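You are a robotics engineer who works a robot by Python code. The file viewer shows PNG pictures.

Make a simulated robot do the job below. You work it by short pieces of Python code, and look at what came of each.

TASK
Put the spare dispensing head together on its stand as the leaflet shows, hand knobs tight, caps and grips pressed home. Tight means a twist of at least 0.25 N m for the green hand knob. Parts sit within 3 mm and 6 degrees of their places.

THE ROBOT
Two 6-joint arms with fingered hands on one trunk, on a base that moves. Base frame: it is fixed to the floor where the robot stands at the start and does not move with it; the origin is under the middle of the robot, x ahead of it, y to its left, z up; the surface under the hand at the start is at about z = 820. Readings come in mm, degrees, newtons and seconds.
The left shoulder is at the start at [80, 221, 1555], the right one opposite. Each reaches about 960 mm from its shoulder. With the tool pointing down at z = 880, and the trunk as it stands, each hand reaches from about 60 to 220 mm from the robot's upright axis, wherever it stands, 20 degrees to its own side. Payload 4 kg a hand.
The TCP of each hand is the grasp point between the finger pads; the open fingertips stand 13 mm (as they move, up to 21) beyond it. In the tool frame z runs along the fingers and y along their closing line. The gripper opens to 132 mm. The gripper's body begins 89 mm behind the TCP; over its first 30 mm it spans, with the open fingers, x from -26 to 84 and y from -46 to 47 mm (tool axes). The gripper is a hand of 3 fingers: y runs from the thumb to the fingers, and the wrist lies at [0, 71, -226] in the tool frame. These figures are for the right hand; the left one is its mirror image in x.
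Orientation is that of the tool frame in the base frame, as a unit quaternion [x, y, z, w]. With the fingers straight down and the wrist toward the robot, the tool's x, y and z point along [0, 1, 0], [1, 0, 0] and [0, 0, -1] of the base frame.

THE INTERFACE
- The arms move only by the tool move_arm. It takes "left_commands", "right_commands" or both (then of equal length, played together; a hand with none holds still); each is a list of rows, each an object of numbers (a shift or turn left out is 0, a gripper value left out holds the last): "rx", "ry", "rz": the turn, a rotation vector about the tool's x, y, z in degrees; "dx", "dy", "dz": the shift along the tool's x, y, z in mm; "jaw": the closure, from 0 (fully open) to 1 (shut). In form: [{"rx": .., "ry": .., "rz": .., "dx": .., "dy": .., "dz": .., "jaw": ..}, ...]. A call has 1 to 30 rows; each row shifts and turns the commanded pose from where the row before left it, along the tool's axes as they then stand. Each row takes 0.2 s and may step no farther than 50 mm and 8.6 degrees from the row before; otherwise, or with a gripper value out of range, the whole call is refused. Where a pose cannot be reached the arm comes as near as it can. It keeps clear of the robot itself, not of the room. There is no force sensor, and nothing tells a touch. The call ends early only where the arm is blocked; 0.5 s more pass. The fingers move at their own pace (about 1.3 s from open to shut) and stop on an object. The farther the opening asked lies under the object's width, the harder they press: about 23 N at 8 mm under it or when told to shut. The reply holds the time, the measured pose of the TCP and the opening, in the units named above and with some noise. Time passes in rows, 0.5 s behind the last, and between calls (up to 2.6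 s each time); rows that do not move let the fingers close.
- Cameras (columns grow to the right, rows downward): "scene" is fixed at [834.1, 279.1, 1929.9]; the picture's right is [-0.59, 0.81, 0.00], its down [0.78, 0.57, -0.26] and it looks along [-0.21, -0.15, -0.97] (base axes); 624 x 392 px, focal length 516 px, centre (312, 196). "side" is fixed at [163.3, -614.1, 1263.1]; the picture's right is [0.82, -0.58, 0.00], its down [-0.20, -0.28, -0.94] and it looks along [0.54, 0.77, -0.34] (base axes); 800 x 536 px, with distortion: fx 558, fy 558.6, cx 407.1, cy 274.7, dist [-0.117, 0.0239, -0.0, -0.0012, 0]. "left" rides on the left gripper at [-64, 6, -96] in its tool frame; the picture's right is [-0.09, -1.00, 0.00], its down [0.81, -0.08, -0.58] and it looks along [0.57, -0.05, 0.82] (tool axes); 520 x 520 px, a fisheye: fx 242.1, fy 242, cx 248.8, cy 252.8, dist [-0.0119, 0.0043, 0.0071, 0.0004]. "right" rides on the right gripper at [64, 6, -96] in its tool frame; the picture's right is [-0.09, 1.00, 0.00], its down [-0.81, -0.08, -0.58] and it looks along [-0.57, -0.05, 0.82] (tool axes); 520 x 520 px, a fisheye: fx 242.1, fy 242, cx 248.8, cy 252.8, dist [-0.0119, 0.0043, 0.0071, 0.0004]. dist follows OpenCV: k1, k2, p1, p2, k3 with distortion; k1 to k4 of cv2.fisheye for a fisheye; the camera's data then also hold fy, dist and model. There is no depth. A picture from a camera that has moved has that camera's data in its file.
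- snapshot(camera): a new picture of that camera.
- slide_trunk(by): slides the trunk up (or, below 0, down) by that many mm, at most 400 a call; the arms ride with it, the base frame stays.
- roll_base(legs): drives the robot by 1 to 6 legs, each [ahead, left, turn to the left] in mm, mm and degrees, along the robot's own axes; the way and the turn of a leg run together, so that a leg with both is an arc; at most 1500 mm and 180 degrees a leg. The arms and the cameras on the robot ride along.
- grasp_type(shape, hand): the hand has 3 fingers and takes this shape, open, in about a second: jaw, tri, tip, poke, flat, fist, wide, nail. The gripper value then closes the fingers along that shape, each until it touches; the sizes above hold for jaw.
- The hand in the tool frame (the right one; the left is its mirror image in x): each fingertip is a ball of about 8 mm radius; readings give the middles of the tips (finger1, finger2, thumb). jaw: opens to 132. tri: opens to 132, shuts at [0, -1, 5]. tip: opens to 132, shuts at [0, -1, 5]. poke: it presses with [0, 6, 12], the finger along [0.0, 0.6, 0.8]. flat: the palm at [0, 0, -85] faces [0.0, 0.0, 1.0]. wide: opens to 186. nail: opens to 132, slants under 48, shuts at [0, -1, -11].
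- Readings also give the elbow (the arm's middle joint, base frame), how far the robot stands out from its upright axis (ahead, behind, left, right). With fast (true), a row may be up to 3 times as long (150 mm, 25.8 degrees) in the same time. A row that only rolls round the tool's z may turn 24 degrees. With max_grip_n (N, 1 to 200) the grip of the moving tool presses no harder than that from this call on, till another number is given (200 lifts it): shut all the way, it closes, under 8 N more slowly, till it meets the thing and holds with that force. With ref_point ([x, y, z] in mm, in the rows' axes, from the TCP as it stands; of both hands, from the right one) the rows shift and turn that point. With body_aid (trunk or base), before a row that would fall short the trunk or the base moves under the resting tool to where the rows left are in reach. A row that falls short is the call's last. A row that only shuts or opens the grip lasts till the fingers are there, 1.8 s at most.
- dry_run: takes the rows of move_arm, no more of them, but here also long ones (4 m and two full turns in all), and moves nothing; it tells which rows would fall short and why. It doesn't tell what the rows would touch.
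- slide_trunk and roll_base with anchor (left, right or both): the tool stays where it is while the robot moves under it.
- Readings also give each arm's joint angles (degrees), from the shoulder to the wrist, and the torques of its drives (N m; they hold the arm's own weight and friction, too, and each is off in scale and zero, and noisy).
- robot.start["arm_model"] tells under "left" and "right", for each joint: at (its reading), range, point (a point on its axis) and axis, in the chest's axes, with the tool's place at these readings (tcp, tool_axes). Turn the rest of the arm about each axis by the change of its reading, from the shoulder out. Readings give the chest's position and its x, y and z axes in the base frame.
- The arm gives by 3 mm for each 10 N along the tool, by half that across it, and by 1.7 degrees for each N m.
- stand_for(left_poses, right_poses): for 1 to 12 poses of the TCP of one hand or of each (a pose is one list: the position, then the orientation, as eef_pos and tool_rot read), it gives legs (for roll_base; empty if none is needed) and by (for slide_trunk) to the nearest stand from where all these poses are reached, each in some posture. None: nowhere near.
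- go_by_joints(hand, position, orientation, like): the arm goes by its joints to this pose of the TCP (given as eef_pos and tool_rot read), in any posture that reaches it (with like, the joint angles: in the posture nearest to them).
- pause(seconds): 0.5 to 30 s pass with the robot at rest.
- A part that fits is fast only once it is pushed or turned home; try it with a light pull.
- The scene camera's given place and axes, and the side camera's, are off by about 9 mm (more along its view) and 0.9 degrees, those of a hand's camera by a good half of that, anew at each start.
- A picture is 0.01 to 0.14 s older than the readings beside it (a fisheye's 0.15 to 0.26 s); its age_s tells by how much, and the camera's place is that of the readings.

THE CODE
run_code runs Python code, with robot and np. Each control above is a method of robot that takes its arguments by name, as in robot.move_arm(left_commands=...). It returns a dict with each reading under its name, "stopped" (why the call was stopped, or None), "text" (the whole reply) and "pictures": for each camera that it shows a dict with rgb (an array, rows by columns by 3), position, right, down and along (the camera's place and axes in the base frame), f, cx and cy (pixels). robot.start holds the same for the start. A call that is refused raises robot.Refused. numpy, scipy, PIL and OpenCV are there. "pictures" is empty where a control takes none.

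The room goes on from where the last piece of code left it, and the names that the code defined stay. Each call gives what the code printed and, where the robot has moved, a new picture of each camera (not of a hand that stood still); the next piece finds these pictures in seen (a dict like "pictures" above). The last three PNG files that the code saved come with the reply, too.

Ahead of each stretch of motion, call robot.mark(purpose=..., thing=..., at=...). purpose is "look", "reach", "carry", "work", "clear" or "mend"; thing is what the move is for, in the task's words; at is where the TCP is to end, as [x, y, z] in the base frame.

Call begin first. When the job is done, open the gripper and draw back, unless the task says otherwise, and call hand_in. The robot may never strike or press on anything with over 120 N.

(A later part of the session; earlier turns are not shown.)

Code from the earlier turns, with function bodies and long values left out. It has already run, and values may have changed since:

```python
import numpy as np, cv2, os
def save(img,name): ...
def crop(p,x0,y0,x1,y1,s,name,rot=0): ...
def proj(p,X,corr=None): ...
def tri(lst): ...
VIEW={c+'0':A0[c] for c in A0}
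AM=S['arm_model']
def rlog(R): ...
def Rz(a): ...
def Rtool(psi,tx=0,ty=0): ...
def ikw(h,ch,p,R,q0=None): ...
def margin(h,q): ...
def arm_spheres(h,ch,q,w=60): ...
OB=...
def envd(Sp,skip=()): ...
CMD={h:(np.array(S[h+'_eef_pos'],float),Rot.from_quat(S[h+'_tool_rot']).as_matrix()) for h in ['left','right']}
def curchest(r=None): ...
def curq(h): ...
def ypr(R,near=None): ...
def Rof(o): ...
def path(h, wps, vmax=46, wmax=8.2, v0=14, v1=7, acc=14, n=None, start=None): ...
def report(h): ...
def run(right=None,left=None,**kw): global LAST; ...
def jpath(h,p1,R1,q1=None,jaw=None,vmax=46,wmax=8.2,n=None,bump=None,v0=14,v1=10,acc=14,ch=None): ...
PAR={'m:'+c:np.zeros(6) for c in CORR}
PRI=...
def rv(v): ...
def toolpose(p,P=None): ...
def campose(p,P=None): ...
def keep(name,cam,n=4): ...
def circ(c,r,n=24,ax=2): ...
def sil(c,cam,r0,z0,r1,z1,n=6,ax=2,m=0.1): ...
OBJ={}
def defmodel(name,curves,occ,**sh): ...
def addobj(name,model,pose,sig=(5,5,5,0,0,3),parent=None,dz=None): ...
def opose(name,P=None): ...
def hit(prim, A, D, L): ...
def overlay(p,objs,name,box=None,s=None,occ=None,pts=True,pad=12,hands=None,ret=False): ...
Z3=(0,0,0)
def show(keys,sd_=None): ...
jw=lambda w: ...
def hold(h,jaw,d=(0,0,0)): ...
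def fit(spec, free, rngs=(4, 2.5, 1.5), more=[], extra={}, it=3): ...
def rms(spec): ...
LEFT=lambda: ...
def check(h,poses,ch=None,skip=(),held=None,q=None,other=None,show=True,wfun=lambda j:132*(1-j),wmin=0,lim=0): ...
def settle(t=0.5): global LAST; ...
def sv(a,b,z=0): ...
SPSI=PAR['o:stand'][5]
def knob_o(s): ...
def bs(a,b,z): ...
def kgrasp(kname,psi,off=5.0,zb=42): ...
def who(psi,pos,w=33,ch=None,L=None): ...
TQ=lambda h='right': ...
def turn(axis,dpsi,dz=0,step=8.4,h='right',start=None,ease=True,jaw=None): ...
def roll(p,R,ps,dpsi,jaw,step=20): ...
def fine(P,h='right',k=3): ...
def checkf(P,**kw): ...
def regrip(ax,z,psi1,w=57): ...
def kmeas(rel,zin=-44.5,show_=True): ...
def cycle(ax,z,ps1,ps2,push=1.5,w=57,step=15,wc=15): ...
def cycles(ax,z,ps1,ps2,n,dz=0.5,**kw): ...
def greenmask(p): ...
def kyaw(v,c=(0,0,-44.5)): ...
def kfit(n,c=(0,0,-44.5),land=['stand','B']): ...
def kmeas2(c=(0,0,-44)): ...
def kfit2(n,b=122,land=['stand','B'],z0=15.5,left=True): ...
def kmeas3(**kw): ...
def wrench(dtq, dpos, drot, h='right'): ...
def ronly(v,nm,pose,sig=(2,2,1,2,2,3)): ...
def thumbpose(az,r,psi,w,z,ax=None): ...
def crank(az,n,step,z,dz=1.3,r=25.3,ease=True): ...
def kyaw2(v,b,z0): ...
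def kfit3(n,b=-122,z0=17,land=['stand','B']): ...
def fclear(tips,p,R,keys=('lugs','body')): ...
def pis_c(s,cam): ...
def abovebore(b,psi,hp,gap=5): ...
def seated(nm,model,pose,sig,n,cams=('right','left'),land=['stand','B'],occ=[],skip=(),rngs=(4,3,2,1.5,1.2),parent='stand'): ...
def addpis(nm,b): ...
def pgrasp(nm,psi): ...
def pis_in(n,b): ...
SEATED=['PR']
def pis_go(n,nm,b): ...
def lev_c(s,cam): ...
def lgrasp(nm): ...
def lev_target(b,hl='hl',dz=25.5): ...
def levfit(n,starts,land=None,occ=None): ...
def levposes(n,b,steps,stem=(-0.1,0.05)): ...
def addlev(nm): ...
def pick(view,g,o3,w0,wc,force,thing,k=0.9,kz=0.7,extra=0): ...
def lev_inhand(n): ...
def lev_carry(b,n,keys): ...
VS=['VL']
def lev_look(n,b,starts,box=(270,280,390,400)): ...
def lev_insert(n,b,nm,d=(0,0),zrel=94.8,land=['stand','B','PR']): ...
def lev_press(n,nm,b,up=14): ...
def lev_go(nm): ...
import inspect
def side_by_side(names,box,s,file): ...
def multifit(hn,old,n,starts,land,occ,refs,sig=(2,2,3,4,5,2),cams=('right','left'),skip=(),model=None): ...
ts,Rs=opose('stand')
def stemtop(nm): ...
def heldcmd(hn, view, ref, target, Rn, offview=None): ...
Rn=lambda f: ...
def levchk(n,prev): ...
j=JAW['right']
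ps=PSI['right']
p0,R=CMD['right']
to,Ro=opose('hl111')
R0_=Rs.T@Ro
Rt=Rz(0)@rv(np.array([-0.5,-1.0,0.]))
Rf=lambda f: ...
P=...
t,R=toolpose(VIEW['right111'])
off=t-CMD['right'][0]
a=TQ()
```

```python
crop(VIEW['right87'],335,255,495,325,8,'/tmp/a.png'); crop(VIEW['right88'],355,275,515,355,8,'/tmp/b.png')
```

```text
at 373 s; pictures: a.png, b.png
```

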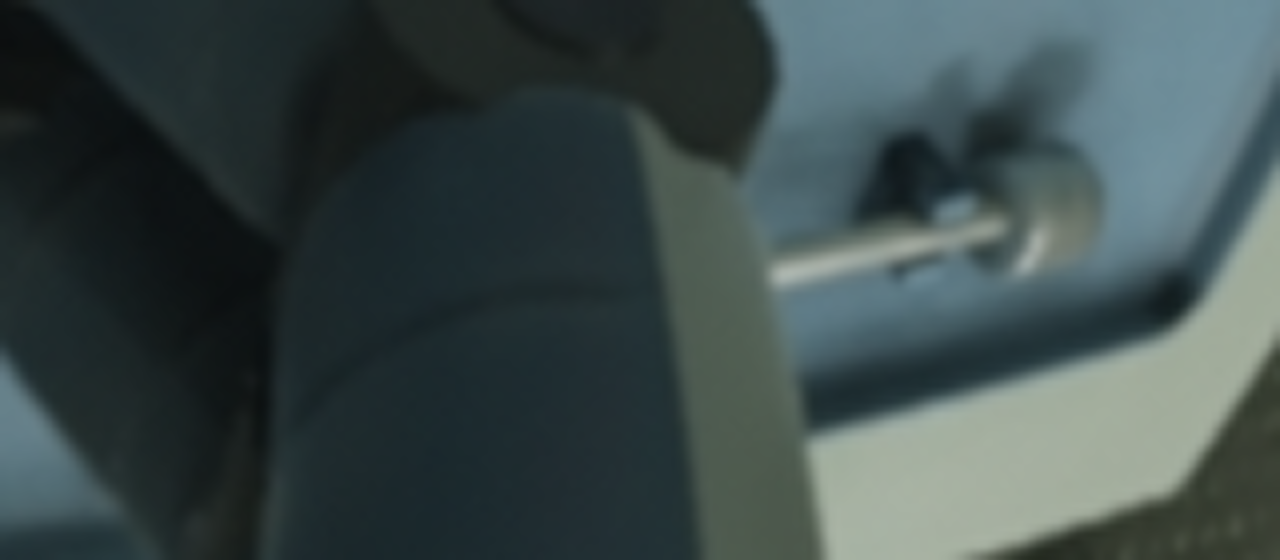

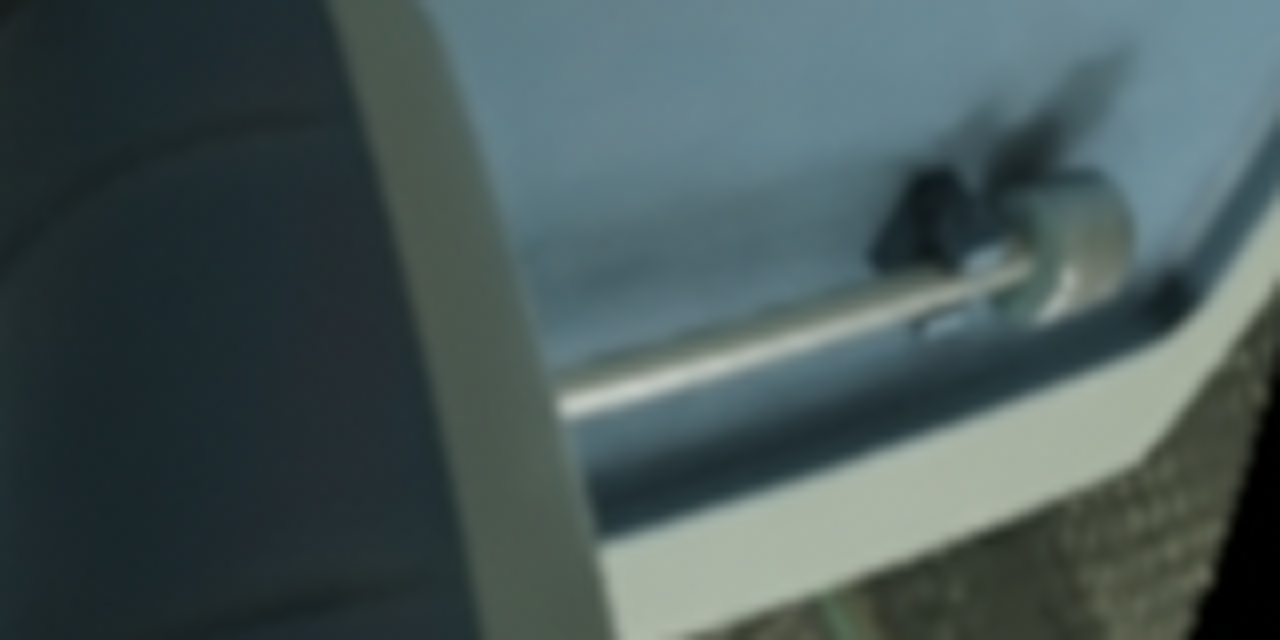

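```python
def pin_c(s,cam):
    return dict(rod=sil(Z3,cam,s.r,1,s.r,s.L-s.tl,26,0,0.02),taper=sil(Z3,cam,s.r,s.L-s.tl,s.rt,s.L,3,0,.15),tip=circ((s.L,0,0),s.rt,8,0),
      head=sil(Z3,cam,s.R,-s.hl+1,s.R,-1,5,0),h0=circ((-.7,0,0),s.R,20,0),h1=circ((-s.hl+.7,0,0),s.R,20,0))
defmodel('pin',pin_c,lambda s:[('c',(0,0,0),s.r-.25,0,s.L-s.tl,0),('c',(0,0,0),s.R-.3,-s.hl+.9,-.9,0)],r=(3,.3),L=(142,5),tl=(7,1),rt=(1.3,.3),R=(9,1),hl=(18,3))
a=tri([VIEW['side112'],VIEW['scene112']],[np.array([490+115/9,370+150/9]),np.array([125+940/12,120+452/12])]) if 0 else None
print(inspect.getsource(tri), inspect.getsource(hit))
```

```text
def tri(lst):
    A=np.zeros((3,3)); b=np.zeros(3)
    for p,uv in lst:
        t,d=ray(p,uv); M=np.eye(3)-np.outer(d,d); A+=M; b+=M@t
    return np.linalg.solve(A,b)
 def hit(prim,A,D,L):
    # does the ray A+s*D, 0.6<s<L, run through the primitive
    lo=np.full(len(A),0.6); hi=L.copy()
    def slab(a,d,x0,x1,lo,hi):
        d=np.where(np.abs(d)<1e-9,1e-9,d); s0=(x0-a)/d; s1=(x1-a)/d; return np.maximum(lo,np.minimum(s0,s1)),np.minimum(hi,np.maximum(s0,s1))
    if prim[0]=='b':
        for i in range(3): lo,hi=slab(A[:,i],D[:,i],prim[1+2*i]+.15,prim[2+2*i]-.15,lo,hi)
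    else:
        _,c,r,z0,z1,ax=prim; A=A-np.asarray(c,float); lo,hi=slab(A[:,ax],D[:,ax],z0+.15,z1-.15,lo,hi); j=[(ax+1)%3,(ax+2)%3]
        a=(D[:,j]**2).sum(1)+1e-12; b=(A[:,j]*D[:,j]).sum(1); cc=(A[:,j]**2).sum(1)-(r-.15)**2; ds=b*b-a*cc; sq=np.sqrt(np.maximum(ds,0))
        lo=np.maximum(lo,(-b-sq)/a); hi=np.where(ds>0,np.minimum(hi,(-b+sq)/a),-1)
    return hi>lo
at 373 s; pictures: none, as the robot has not moved
```

```python
S_,C_=VIEW['side112'],VIEW['scene112']
tip=tri([(S_,np.array([490+115/9,370+150/9])),(C_,np.array([125+940/12,120+452/12]))])
neck=tri([(S_,np.array([490+965/9,370+442/9])),(C_,np.array([125+245/12,120+214/12]))])
print(tip,neck,np.linalg.norm(tip-neck)); d=tip-neck; yaw=np.degrees(np.arctan2(d[1],d[0]))
PAR['s:pin'][1]=np.linalg.norm(d); PRI['s:pin'][0][1]=np.linalg.norm(d)
addobj('pin','pin',[*neck,0,0,yaw],(4,4,4,1e-3,1,2))
sp=[(v,'pin',dict(thr=2.5)) for v in ('side112','scene112','right87','right88','right93')]
G,sd_=fit(sp,['o:pin','s:pin'],(3,2,1.5)); show(['o:pin','s:pin'],sd_); rms(sp)
overlay(S_,['pin'],'/tmp/a.png',box=(490,370,630,445)); overlay(C_,['pin'],'/tmp/b.png',box=(125,120,215,175)); overlay(VIEW['right88'],['pin'],'/tmp/c.png',box=(400,275,515,355))
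```

```text
[ 686.36 -125.38  836.74] [ 726.53 -260.7   837.35] 141.15776063698158
o:pin [ 725.47 -259.01  837.74   -0.     -0.5   106.49] [0.11 0.23 0.11 0.   0.1  0.12]
s:pin {'r': 1.88, 'L': 137.71, 'tl': 7.01, 'rt': 1.24, 'R': 8.15, 'hl': 19.33}
{('side112', 'pin'): (101, 0.58), ('scene112', 'pin'): (106, 0.43), ('right87', 'pin'): (49, 0.79), ('right88', 'pin'): (49, 0.75), ('right93', 'pin'): (76, 0.74)}
/tmp/a.png side112 box [490, 370, 630, 445] s 7
/tmp/b.png scene112 box [125, 120, 215, 175] s 10
/tmp/c.png right88 box [400, 275, 515, 355] s 9
at 373 s; pictures: a.png, b.png, c.png
```

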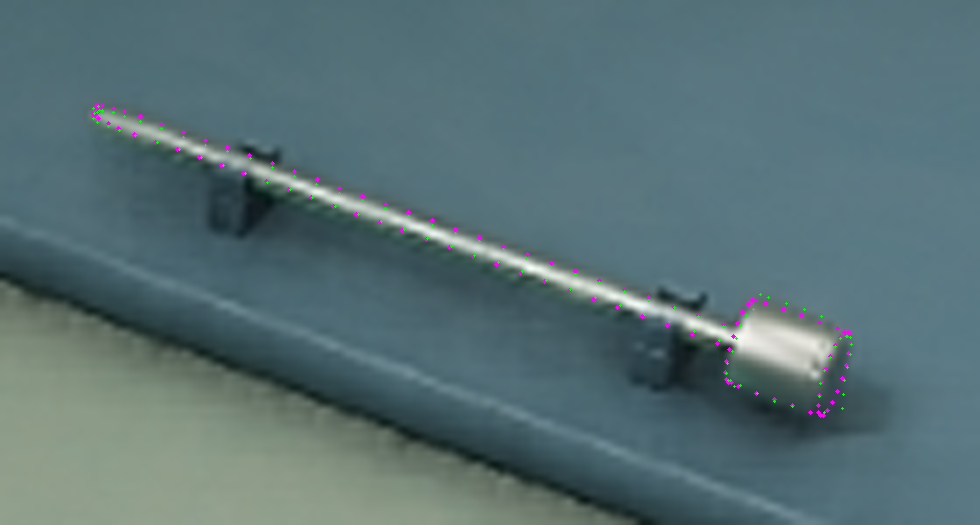

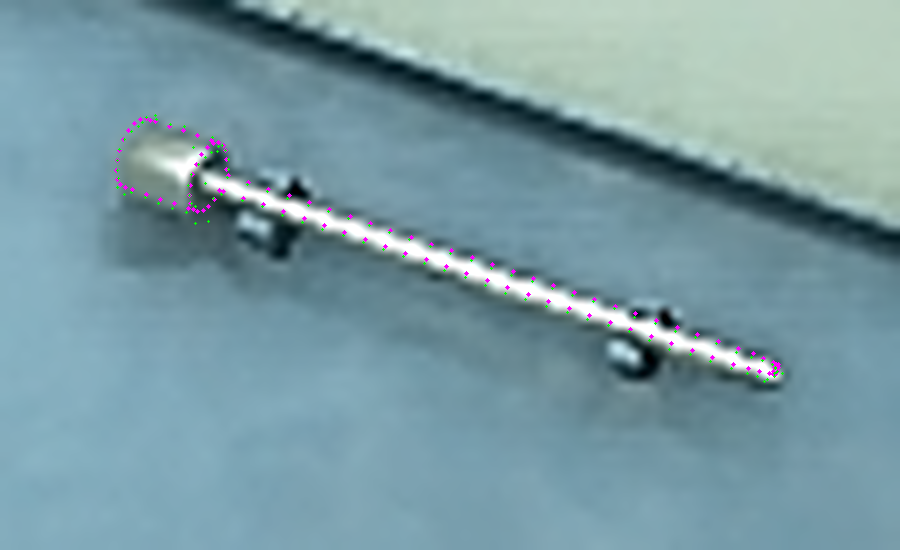

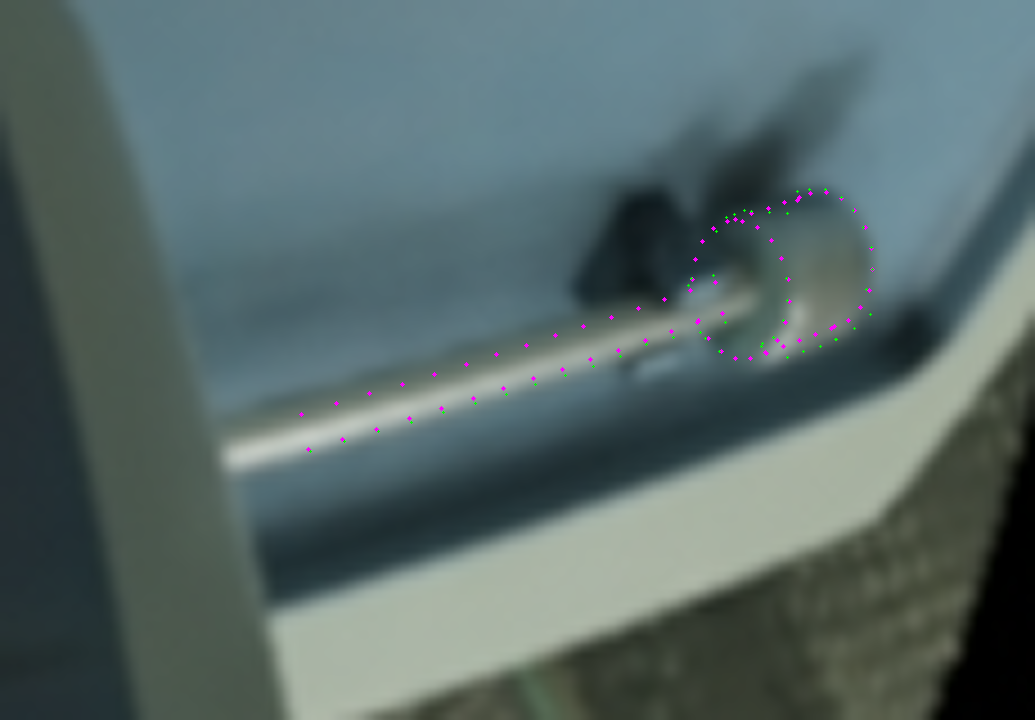

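```python
PAR['s:pin'][:]=[2.9,139,7,1.2,8.9,19.7]; PAR['o:pin'][:]=[725.6,-259.2,837.0,0,0,106.5]
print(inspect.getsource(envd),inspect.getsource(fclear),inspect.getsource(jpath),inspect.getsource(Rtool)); print(list(OB)); print(AM if len(str(AM))<800 else '')
tp,Rp=opose('pin'); g=tp+Rp@[43,0,0]+[0,0,5.5]; print(g)
ch=curchest()
def tryp(p,o,q0):
    q,e=ikw('right',ch,np.array(p,float),Rof(o),np.array(q0,float)); return q.round(0),round(e,1),margin('right',q).min().round(1)
q=curq('right'); print(q)
for tx in (0,-5,-10,-15):
    print(tx,tryp(g,(16.5,tx,0),q*0+[*q[:-1],-30]),tryp(g+[0,0,35],(16.5,tx,0),q*0+[*q[:-1],-30]))
for tx in (-20,-25,-30,-35,-40):
    print(tx,[tryp(bs(-36,b,81),(19.8,tx,0),q*0+[*q[:-1],30]) for b in (-175,-88)])
```

```text
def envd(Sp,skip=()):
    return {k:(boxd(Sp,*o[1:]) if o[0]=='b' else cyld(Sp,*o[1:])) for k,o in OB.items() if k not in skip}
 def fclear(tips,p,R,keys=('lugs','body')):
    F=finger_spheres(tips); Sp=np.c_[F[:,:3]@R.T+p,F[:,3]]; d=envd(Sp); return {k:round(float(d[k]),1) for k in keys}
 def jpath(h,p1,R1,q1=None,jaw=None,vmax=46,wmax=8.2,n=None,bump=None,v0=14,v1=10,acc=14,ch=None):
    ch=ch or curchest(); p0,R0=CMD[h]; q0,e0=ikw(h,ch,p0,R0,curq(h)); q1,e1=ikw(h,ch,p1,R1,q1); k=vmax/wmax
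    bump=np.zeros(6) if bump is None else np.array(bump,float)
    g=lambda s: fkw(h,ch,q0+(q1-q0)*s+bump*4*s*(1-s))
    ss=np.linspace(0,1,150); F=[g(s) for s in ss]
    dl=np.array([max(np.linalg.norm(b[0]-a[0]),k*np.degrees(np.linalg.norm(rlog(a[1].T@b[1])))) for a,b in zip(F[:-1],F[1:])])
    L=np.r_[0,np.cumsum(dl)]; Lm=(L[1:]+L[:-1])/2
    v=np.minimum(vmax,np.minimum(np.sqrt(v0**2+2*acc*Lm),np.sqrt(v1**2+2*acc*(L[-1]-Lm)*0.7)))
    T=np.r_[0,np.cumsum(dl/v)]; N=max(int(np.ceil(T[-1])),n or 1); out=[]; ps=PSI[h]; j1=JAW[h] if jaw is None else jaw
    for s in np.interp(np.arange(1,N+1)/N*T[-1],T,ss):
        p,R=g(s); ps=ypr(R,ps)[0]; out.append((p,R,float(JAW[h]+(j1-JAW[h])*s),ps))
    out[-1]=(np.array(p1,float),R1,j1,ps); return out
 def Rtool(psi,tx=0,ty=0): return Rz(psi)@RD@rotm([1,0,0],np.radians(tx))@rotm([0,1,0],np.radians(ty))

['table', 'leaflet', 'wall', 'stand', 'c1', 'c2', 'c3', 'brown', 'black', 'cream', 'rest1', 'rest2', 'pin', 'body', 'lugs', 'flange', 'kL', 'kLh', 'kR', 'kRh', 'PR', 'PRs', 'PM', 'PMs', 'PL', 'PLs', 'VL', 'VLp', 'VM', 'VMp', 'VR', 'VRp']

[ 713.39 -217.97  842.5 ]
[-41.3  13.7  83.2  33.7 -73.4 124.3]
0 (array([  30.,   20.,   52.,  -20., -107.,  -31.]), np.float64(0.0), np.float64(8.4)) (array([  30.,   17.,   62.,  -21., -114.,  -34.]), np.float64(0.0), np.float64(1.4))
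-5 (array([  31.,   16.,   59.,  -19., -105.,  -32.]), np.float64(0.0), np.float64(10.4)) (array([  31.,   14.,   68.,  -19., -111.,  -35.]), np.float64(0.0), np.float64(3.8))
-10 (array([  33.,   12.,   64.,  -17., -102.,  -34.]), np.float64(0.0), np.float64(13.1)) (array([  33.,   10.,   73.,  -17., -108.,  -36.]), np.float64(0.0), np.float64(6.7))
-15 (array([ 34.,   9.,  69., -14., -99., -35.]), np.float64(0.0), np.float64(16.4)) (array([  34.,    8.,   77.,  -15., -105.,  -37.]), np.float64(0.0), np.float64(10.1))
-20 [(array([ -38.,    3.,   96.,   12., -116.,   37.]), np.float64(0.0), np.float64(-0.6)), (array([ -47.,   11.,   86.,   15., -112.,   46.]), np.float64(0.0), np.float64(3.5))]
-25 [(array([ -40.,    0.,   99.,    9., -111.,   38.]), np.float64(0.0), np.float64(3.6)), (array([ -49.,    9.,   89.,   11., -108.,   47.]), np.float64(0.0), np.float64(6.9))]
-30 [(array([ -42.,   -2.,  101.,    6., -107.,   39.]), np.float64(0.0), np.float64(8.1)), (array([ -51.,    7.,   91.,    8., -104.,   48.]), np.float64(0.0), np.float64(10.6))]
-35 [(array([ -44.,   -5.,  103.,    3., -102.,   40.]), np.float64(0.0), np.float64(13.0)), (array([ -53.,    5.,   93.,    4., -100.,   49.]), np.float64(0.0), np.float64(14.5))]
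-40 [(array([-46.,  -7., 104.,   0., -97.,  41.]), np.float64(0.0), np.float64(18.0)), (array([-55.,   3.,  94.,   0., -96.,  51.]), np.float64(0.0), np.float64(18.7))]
at 373 s; pictures: none, as the robot has not moved
```

```python
p0=CMD['right'][0]; pre=g+[0,0,30]
def mk():
    return path('right',[(p0+[0,0,22],(-70.7,0,-1),jw(24)),(p0+sv(2,-45,0)+[0,0,52],(-66,-4,0),jw(24)),((610,200,1010),(-48,-17,0),jw(24)),((668,0,955),(-15,-22,0),jw(24)),((706,-175,895),(11,-12,0),jw(24)),(pre,(16.5,-7,0),jw(24))],v0=10,v1=7)
P=mk(); check('right',P,other=LEFT(),wmin=24,lim=-5)
q=curq('right')
for p,R,j_,ps_ in P:
    q,e=ikw('right',ch,p,R,q); Sp=arm_spheres('right',ch,q,24); d=envd(Sp); k=min(d,key=d.get); print(p.round(0),round(ps_),q.round(0),k,round(d[k],1))
```

```text
right 18 rows; ik err 0.0 margin (-0.9, 'row', 12, 'J', 4) dq 16 qend [  32.   13.   69.  -18. -109.  -35.] [('PRs', (7.4, 0)), ('lugs', (9.0, 0)), ('PMs', (9.8, 0)), ('VR', (11.1, 0)), ('pin', (13.7, 17))]
Traceback (most recent call last):
  File "code187", line 4, in <module>
    P=mk(); check('right',P,other=LEFT(),wmin=24,lim=-5)
            ~~~~~^^^^^^^^^^^^^^^^^^^^^^^^^^^^^^^^^^^^^^^
  File "code31", line 16, in check
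    assert ee<1 and mm[0]>1.5 and bs[0][1][0]>lim and len(poses)<=30, 'path not clear'
           ^^^^^^^^^^^^^^^^^^^^^^^^^^^^^^^^^^^^^^^^^^^^^^^^^^^^^^^^^
AssertionError: path not clear
at 373 s; pictures: none, as the robot has not moved
```

```python
def mk():
    return path('right',[(p0+[0,0,22],(-70.7,0,-1),jw(24)),(p0+sv(2,-45,0)+[0,0,52],(-66,-4,0),jw(24)),((612,200,1005),(-48,-19,0),jw(24)),((672,0,945),(-17,-27,0),jw(24)),((708,-175,890),(10,-16,0),jw(24)),(pre,(16.5,-8,0),jw(24))],v0=10,v1=7)
def listp(P,w=24,h='right',ch=None,held=None,skip=()):
    ch=ch or curchest(); q=curq(h)
    for p,R,j_,ps_ in P:
        q,e=ikw(h,ch,p,R,q); Sp=arm_spheres(h,ch,q,max(w,132*(1-j_)))
        if held is not None: Sp=np.vstack([Sp,np.c_[held[:,:3]@R.T+p,held[:,3]]])
        d=envd(Sp,skip); k=min(d,key=d.get); print(p.round(0),ypr(R,ps_).round(0),q.round(0),'m %.0f'%margin(h,q).min(),k,round(d[k],1))
P=mk(); listp(P); check('right',P,other=LEFT(),wmin=24,lim=0)
```

```text
[555. 383. 990.] [-71.   0.  -1.] [-41.  14.  85.  33. -76. 126.] m 39 PRs 7.5
[ 561.  369. 1014.] [-69.  -2.  -0.] [-41.  14.  90.  31. -81. 127.] m 34 PRs 17.9
[ 575.  331. 1025.] [-65.  -5.  -0.] [-38.  12.  95.  31. -89. 122.] m 26 VRp 30.8
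[ 588.  288. 1021.] [-60. -10.   0.] [-35.  10.  97.  28. -96. 116.] m 19 VRp 52.3
[ 600.  245. 1014.] [-54. -15.   0.] [ -33.    7.  100.   25. -101.  108.] m 14 kR 59.1
[ 611.  202. 1005.] [-48. -19.  -0.] [ -30.    4.  103.   22. -104.   99.] m 11 kR 79.5
[624. 160. 996.] [-42. -21.   0.] [ -25.    1.  105.   19. -107.   88.] m 8 kR 107.0
[637. 119. 984.] [-36. -24.  -0.] [ -20.   -3.  106.   16. -108.   76.] m 7 cream 95.6
[650.  77. 970.] [-29. -25.   0.] [ -15.   -5.  107.   13. -109.   63.] m 6 cream 73.2
[662.  36. 957.] [-23. -27.   0.] [  -8.   -8.  107.   10. -108.   48.] m 7 black 60.1
[673.  -6. 943.] [-16. -27.  -0.] [   0.   -9.  105.    7. -108.   32.] m 7 black 47.1
[683. -48. 931.] [-10. -26.  -0.] [   9.   -8.  103.    4. -108.   17.] m 7 brown 33.2
[693. -90. 918.] [ -3. -24.  -0.] [  17.   -5.   98.    0. -109.    1.] m 6 brown 42.6
[ 701. -133.  905.] [  4. -20.  -0.] [  24.   -1.   92.   -4. -110.  -13.] m 5 pin 37.8
[ 707. -170.  892.] [  9. -17.  -0.] [  28.    3.   85.   -9. -110.  -24.] m 5 pin 26.3
[ 711. -196.  882.] [ 13. -13.   0.] [  31.    7.   78.  -13. -109.  -30.] m 6 pin 18.6
[ 713. -210.  876.] [ 15. -10.   0.] [  32.   10.   73.  -16. -109.  -33.] m 6 pin 14.9
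[ 713. -218.  872.] [16. -8. -0.] [  32.   12.   70.  -18. -109.  -35.] m 6 pin 13.3
right 18 rows; ik err 0.0 margin (5.0, 'row', 13, 'J', 4) dq 16 qend [  32.   12.   70.  -18. -109.  -35.] [('PRs', (7.5, 0)), ('lugs', (9.2, 0)), ('PMs', (9.9, 0)), ('VR', (11.3, 0)), ('pin', (13.3, 17))]
at 373 s; pictures: none, as the robot has not moved
```

```python
robot.mark(purpose='reach',thing='pivot pin',at=[float(x) for x in g])
run(right=P); keep('right113','right'); keep('left113','left')
overlay(VIEW['right113'],['pin'],'/tmp/a.png',box=(150,20,360,420))
```

```text
right pos [ 717.6 -217.   871.1] ypr [16.63 -8.3   0.18] | off [ 4.21  0.97 -1.4 ] rot [ 0.26 -0.24  0.14] | w 22.6 q [  32.   12.   71.  -18. -108.  -35.] t 377.9 chest 1549.0
/tmp/a.png right113 box [150, 20, 360, 420] s 2
at 378 s; pictures: scene, right, side, a.png
```

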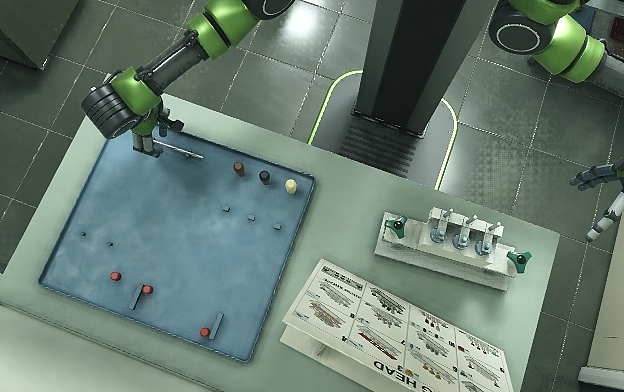

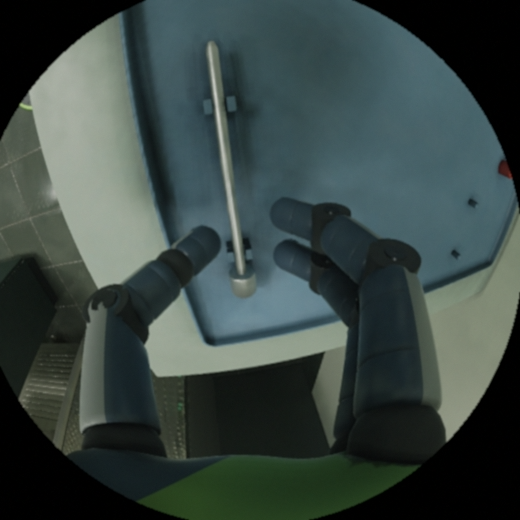

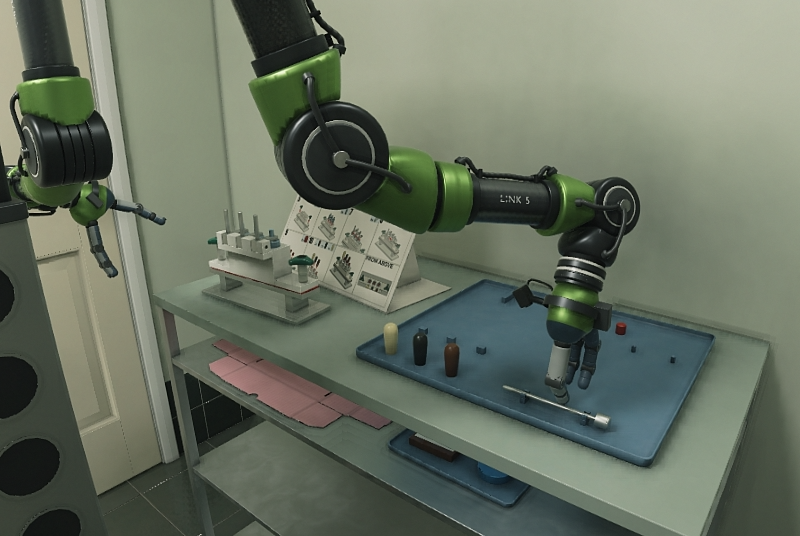

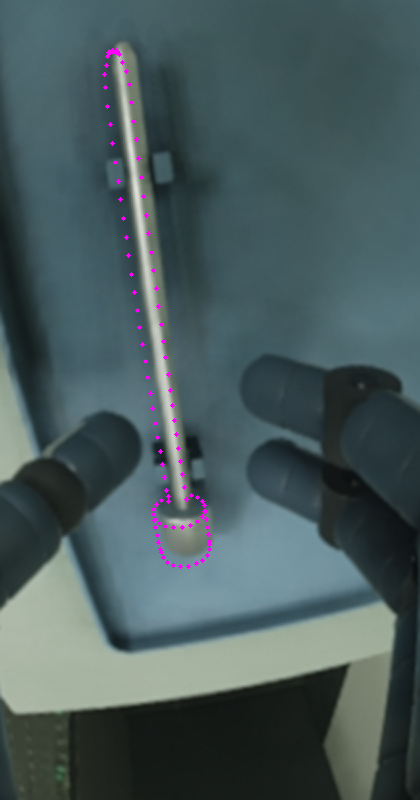

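```python
settle(); keep('right113','right'); keep('left113','left'); keep('side113','side'); keep('scene113','scene'); report('right')
crop(VIEW['right113'],190,30,250,130,9,'/tmp/a.png'); crop(VIEW['right113'],210,200,275,305,9,'/tmp/b.png')
overlay(VIEW['right113'],['pin'],'/tmp/c.png',box=(180,20,280,310))
```

```text
right pos [ 717.3 -216.8  871.4] ypr [16.63 -8.39  0.25] | off [ 3.91  1.17 -1.1 ] rot [ 0.35 -0.31  0.15] | w 22.6 q [  32.   11.   71.  -18. -108.  -35.] t 378.4 chest 1549.0
/tmp/c.png right113 box [180, 20, 280, 310] s 3
at 378 s; pictures: scene, side, a.png, b.png, c.png
```

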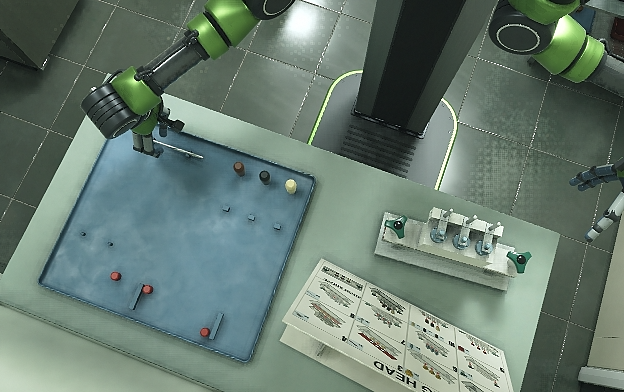

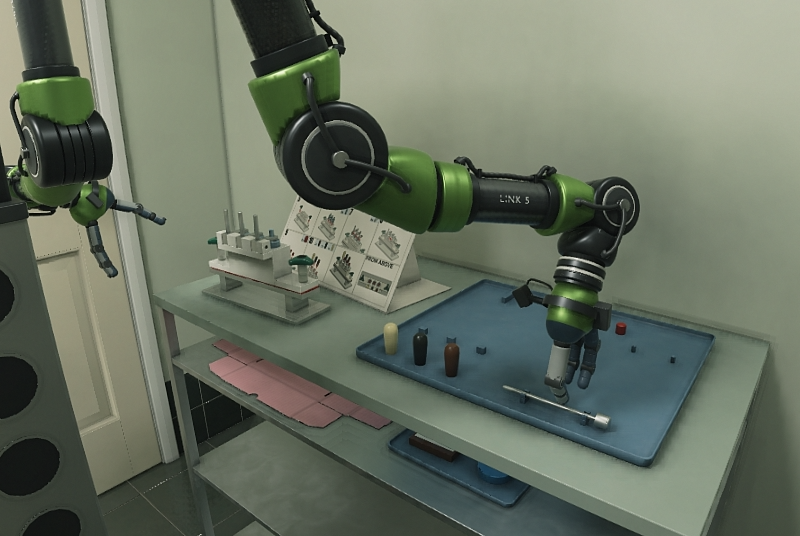

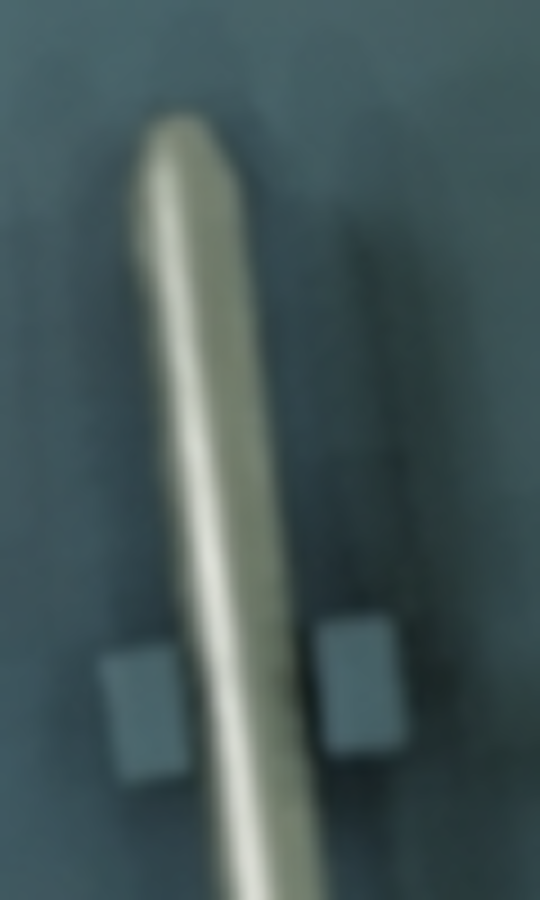

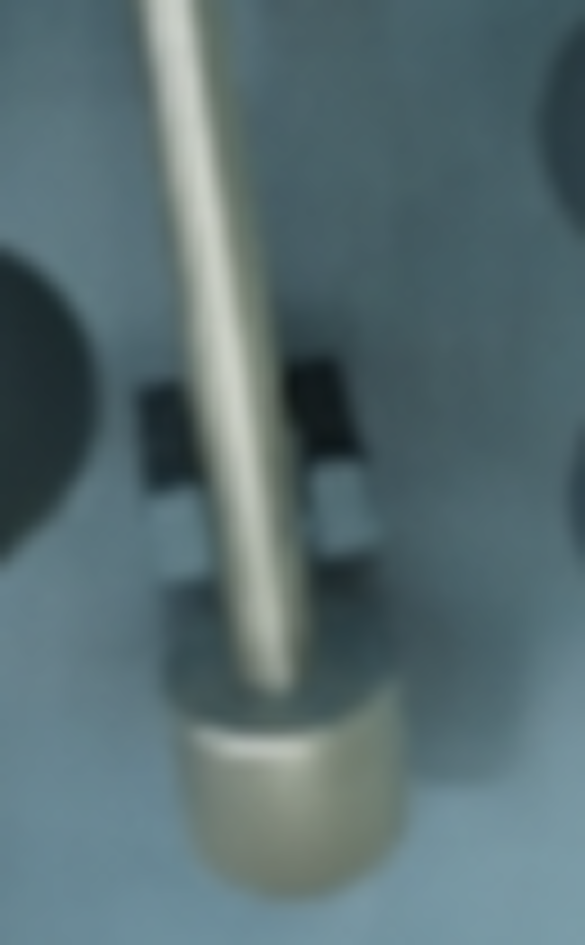

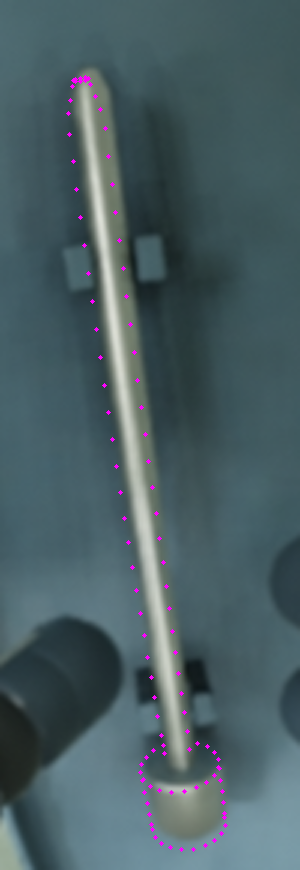

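```python
def chroma(v,gain=2.5):
    # edge picture that shows the warm metal against the cool ground, without its highlight
    p=VIEW[v]; f=p['rgb'].astype(np.float32); c=(f[...,0]-f[...,2])/(f.sum(2)/3+10)*100
    p['f32']=np.repeat(np.clip(c*gain+128,0,255)[...,None],3,2).astype(np.float32); return p['f32']
def plain(v): VIEW[v]['f32']=VIEW[v]['rgb'].astype(np.float32)
for v in ('right113','side113','side112','right88','right87','right93','scene112'): chroma(v)
save(cv2.resize(VIEW['right113']['f32'][20:310,180:280].astype(np.uint8),None,fx=4,fy=4,interpolation=cv2.INTER_CUBIC),'/tmp/a.png')
PRI['s:pin']=(np.array([2.9,140,6,1.3,8.9,19.5]),np.array([.3,3,1.5,.4,.5,2]))
addobj('pin','pin',[726.2,-258.6,837.0,0,0,106.2],(3,3,1,1e-3,.3,2))
sp=[(v,'pin',dict(thr=2.5)) for v in ('right113','side112','scene112','right87','right88','right93')]
G,sd_=fit(sp,['o:pin','s:pin','v:right113'],(3,2,1.5)); show(['o:pin','s:pin','v:right113'],sd_); print(sd_['s:pin']); rms(sp)
overlay(VIEW['right113'],['pin'],'/tmp/c.png',box=(180,20,280,310),s=5); overlay(S_,['pin'],'/tmp/b.png',box=(490,370,630,445))
```

```text
o:pin [ 725.27 -258.4   837.96   -0.     -0.11  106.17] [0.11 0.22 0.11 0.   0.1  0.08]
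s:pin {'r': 2.98, 'L': 137.97, 'tl': 4.27, 'rt': 1.38, 'R': 8.63, 'hl': 17.52}
v:right113 [-0.34 -1.78  0.12 -0.03 -0.   -0.04] [0.15 0.33 0.38 0.1  0.1  0.08]
[0.04 0.44 0.63 0.16 0.08 0.24]
{('right113', 'pin'): (101, 0.46), ('side112', 'pin'): (99, 0.51), ('scene112', 'pin'): (106, 0.57), ('right87', 'pin'): (43, 0.68), ('right88', 'pin'): (63, 0.78), ('right93', 'pin'): (69, 0.66)}
/tmp/c.png right113 box [180, 20, 280, 310] s 5
/tmp/b.png side112 box [490, 370, 630, 445] s 7
at 378 s; pictures: a.png, c.png, b.png
```

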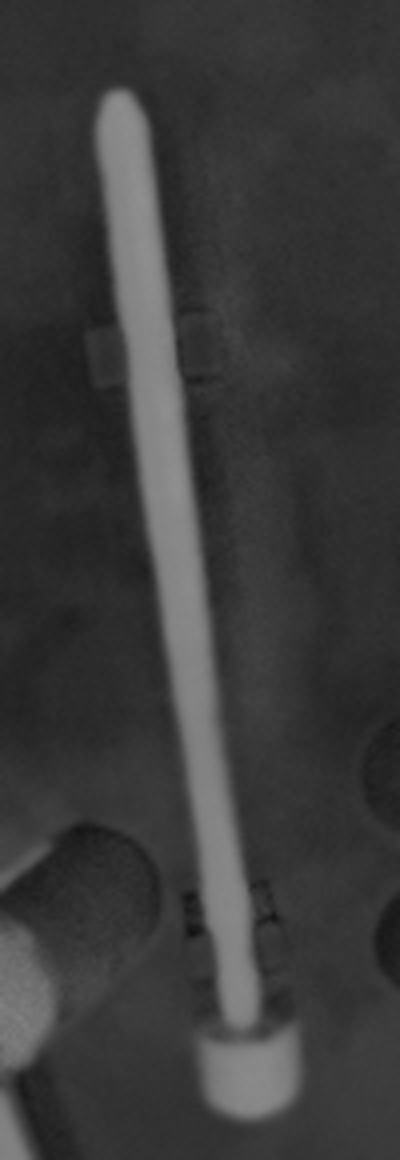

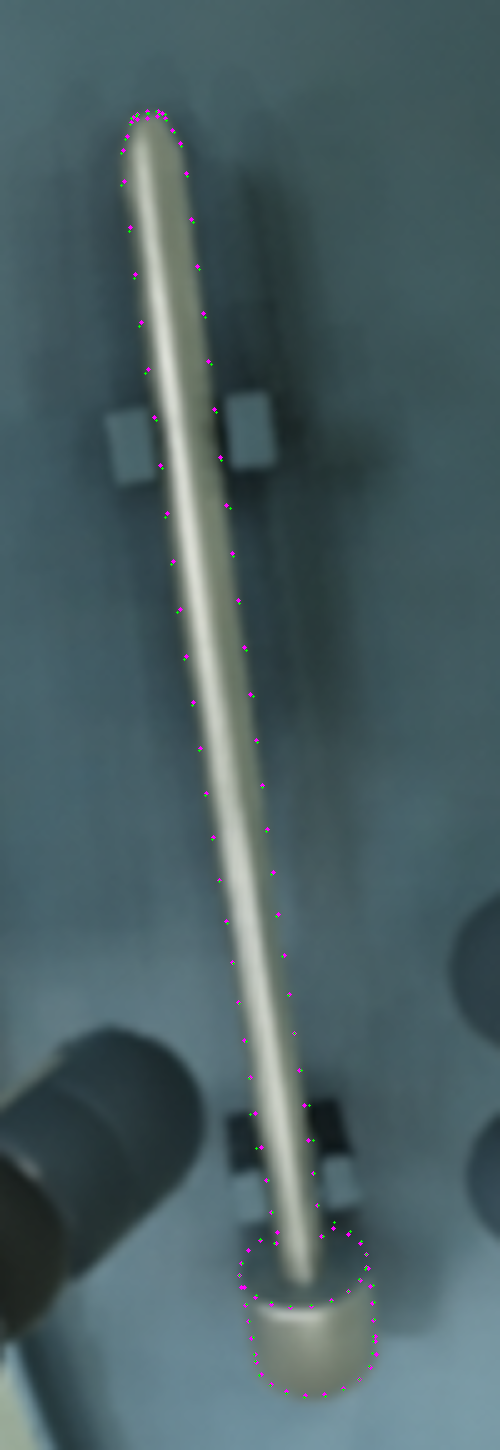

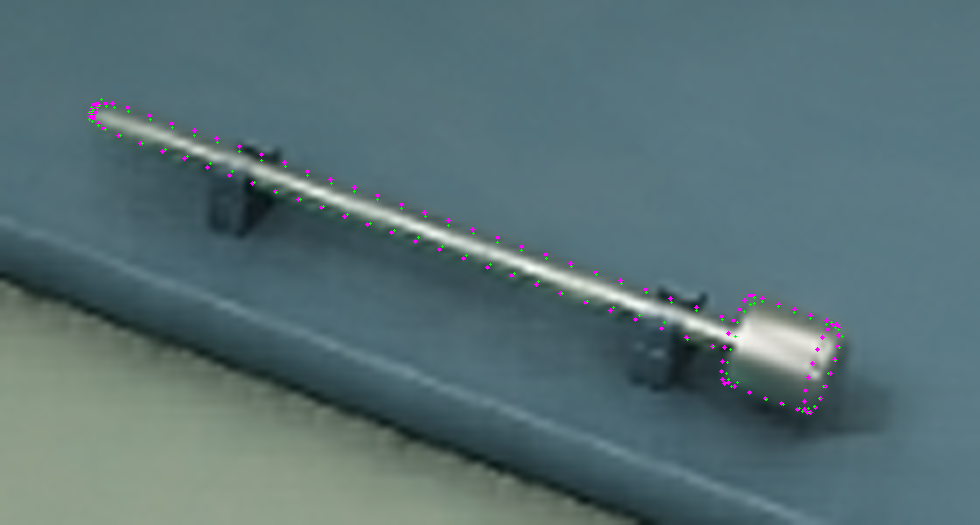

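```python
tp,Rp=opose('pin'); g=tp+Rp@[43,0,0]; g[2]=842.2
t,R=toolpose(VIEW['right113']); print(t-CMD['right'][0],g)
pick('right113',g,(16.17,-2.5,0),22,0,20,'pivot pin',k=0.9,kz=0.8,extra=1)
keep('right114','right'); chroma('right114')
overlay(VIEW['right114'],['pin'],'/tmp/c.png',box=(180,10,310,330),s=4)
```

```text
[ 4.01 -0.41 -1.42] [ 713.29 -217.1   842.2 ]
right pos [ 713.5 -217.2  840.6] ypr [16.1  -2.34 -0.25] | off [ 3.81 -0.47 -2.73] rot [ 0.02 -0.26  0.08] | w 0.9 q [  30.   16.   58.  -20. -106.  -31.] t 381.1 chest 1549.0
[[12.1, 8.9, 4.7], [-11.5, 9.7, 5.0], [0.1, -7.3, 4.5]]
/tmp/c.png right114 box [180, 10, 310, 330] s 4
at 381 s; pictures: scene, right, side, c.png
```

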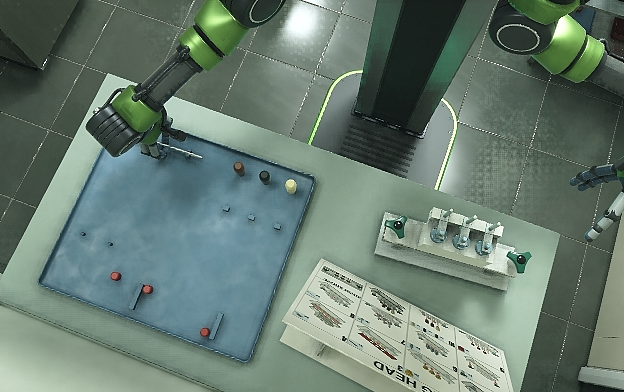

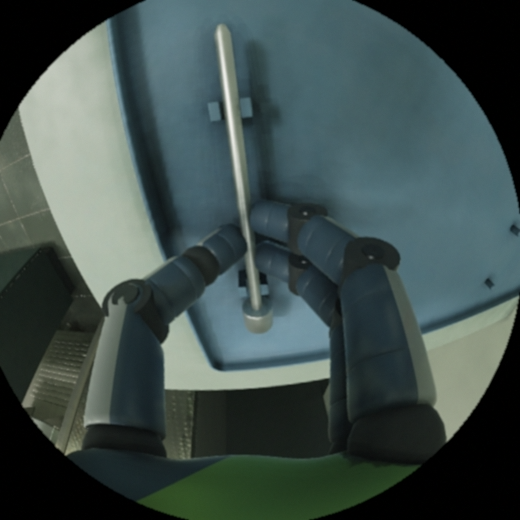

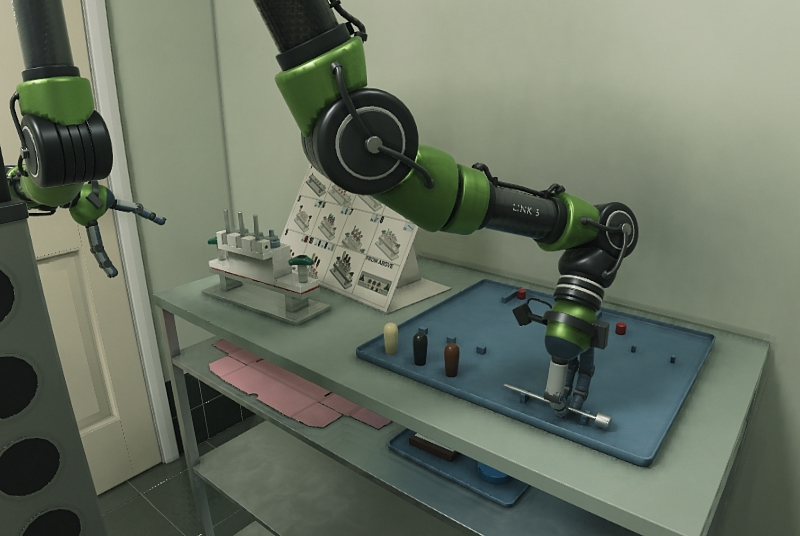

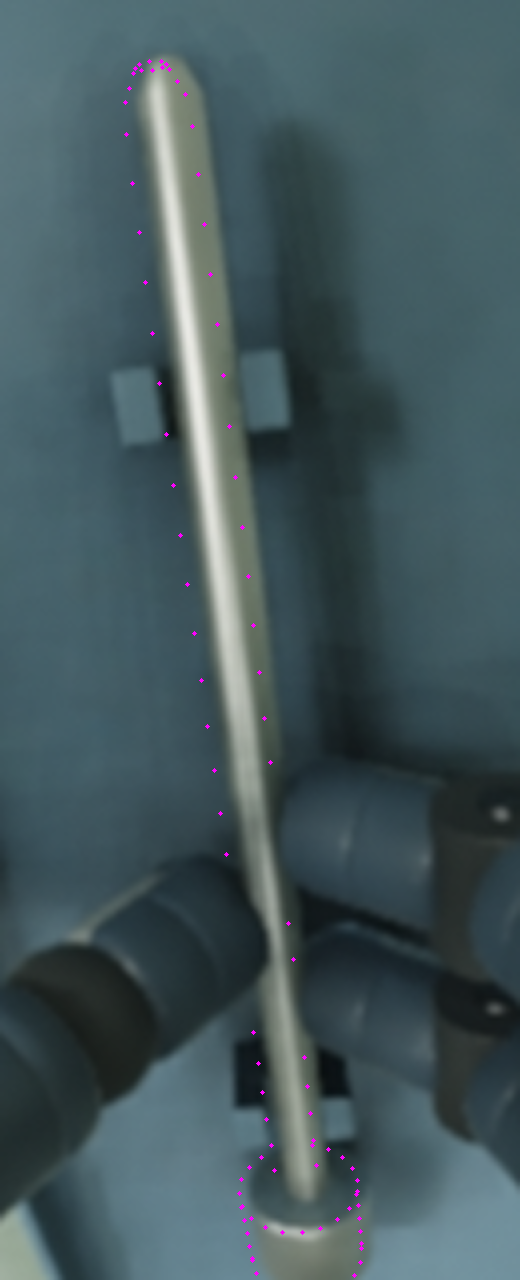

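```python
addobj('hp114','pin',[1.0,-43,-3.5,0,0,90],(2,2,2,1e-3,2,2),'right114')
sp=[('right114','hp114',dict(thr=2.5))]
G,sd_=fit(sp,['o:hp114'],(4,3,2,1.5)); show(['o:hp114'],sd_); rms(sp); print(opose('hp114')[0])
overlay(VIEW['right114'],['hp114'],'/tmp/c.png',box=(180,10,310,340),s=4)
PL_=PAR['s:pin'][1]
def pinpose(hn,btip,tx,da=0,dz=0,pitch=0,yaw=0):
    # tool pose that puts the held pin on the hole's axis with its tip at b
    v=OBJ[hn]['parent']; t,R=toolpose(VIEW[v]); to,Ro=opose(hn); ax=R.T@Ro[:,0]; tipT=R.T@(to+Ro[:,0]*PL_-t)
    tb,Rb=opose('B'); Rs_=Rz(SPSI); Rn=Rtool(SPSI,tx,0); want=Rs_@np.array([-np.sin(np.radians(yaw)),1,np.sin(np.radians(pitch))]); want/=np.linalg.norm(want)
    c=np.cross(Rn@ax,want); Rn=rv(np.degrees(c))@Rn
    hole=tb+Rb@np.array([35.96,-btip,81.02])+sv(da,0,0)+[0,0,dz]
    return hole-Rn@tipT,Rn
pe,Re=pinpose('hp114',-81,-31); oe=ypr(Re,20); print(pe,oe, bs(-36,-81,81))
t,R=toolpose(VIEW['right114']); to,Ro=opose('hp114')
HPIN=np.array([[*(R.T@(to+Ro[:,0]*x-t)),r] for x,r in [(x,3) for x in range(0,139,6)]+[(-4,10),(-13,10)]])
p0=CMD['right'][0]
P=path('right',[(p0+[0,0,16],(16.2,-4,0)),(p0+[-5,18,48],(16.3,-15,0)),((680,-100,925),(17,-28,0)),((635,70,958),(18.5,-34,0)),(pe+sv(0,-50,0)+[0,0,2],tuple(oe+[0,-1,0])),(pe,tuple(oe))],v0=7,v1=7,acc=12)
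listp(P,w=2,held=HPIN,skip=('pin',)); check('right',P,other=LEFT(),held=HPIN,skip=('pin',),lim=0)
```

```text
o:hp114 [  1.02 -42.89  -3.32   0.    -1.3   89.95] [0.07 0.37 0.26 0.   0.52 0.05]
{('right114', 'hp114'): (90, 0.56)}
[ 726.4  -257.79  837.46]
/tmp/c.png right114 box [180, 10, 310, 340] s 4
[568.85 245.89 960.87] [ 19.51 -31.    -1.19] [538.58 335.98 959.39]
[ 710. -217.  856.] [16. -3. -0.] [  31.   15.   62.  -19. -109.  -33.] m 6 table 18.1
[ 709. -214.  873.] [16. -8. -0.] [  31.   11.   71.  -18. -110.  -34.] m 5 table 34.5
[ 706. -202.  888.] [ 16. -14.   0.] [  32.    6.   81.  -15. -109.  -35.] m 6 table 48.9
[ 697. -169.  906.] [ 16. -21.   0.] [  30.   -1.   92.  -10. -107.  -33.] m 8 brown 39.1
[ 687. -128.  918.] [ 17. -26.  -0.] [  25.   -7.  100.   -7. -106.  -28.] m 9 brown 39.1
[676. -86. 929.] [ 17. -29.  -0.] [  19.  -11.  105.   -4. -105.  -22.] m 10 brown 48.8
[666. -44. 939.] [ 17. -31.  -0.] [  12.  -14.  109.   -2. -104.  -14.] m 11 brown 45.9
[655.  -2. 948.] [ 18. -33.   0.] [   3.  -16.  112.   -1. -103.   -6.] m 12 black 56.1
[644.  40. 955.] [ 18. -34.   0.] [  -6.  -16.  113.    0. -103.    3.] m 12 black 62.4
[631.  82. 959.] [ 19. -34.  -0.] [ -15.  -15.  113.    1. -104.   11.] m 11 cream 65.4
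[616. 124. 961.] [ 19. -33.  -0.] [ -23.  -13.  112.    2. -105.   20.] m 10 kR 69.9
[600. 162. 962.] [ 19. -33.  -1.] [ -31.  -10.  109.    3. -106.   27.] m 9 kR 36.5
[588. 194. 963.] [ 20. -32.  -1.] [ -36.   -8.  107.    3. -107.   33.] m 8 kR 21.2
[579. 218. 962.] [ 20. -32.  -1.] [ -39.   -5.  105.    4. -107.   37.] m 8 kR 19.5
[572. 236. 962.] [ 20. -31.  -1.] [ -42.   -3.  103.    5. -107.   39.] m 8 kR 18.7
[569. 246. 961.] [ 20. -31.  -1.] [ -43.   -2.  102.    5. -107.   40.] m 8 lugs 10.0
right 16 rows; ik err 0.0 margin (5.3, 'row', 1, 'J', 4) dq 11 qend [ -43.   -2.  102.    5. -107.   40.] [('lugs', (10.0, 15)), ('body', (17.8, 15)), ('table', (18.1, 0)), ('kR', (18.1, 15)), ('VR', (26.7, 15))]
at 381 s; pictures: c.png
```

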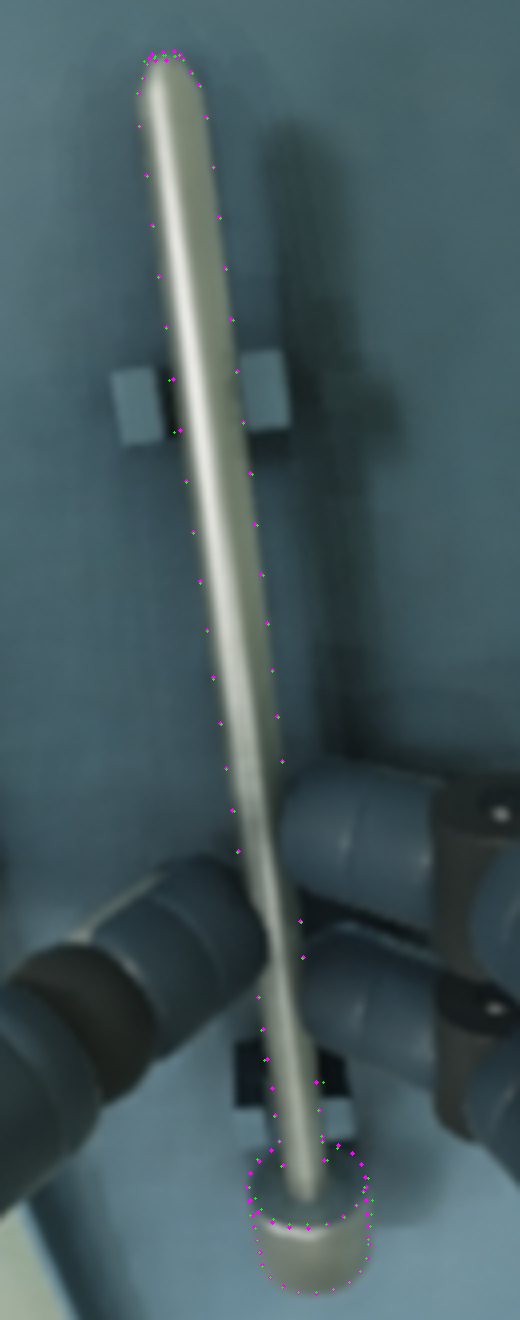

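```python
robot.mark(purpose='carry',thing='pivot pin',at=[float(x) for x in pe])
run(right=P); settle()
for cam in ('right','left','side','scene'): keep(cam+'115',cam)
addobj('hp115','pin',PAR['o:hp114'].copy(),(2,2,2,1e-3,2,2),'right115')
OCC=['stand','B']+SEATED+VS
overlay(VIEW['right115'],['hp115','B'],'/tmp/c.png',box=(150,0,330,340),s=4,occ=OCC+['hp115'])
overlay(VIEW['left115'],['hp115','B'],'/tmp/a.png',box=(220,280,380,400),hands=[VIEW['left115'],VIEW['right115']],occ=OCC+['hp115'])
overlay(VIEW['side115'],['hp115','B'],'/tmp/b.png',box=(200,200,360,300),hands=[VIEW['right115']],occ=OCC+['hp115'])
```

```text
right pos [570.3 247.  960.6] ypr [ 19.88 -31.51  -1.27] | off [ 1.45  1.11 -0.27] rot [ 0.1  -0.5   0.35] | w 1.0 q [ -43.   -3.  102.    5. -106.   40.] t 385.3 chest 1549.4
/tmp/c.png right115 box [150, 0, 330, 340] s 4
/tmp/a.png left115 box [220, 280, 380, 400] s 6
/tmp/b.png side115 box [200, 200, 360, 300] s 6
at 386 s; pictures: scene, right, side, c.png, a.png, b.png
```

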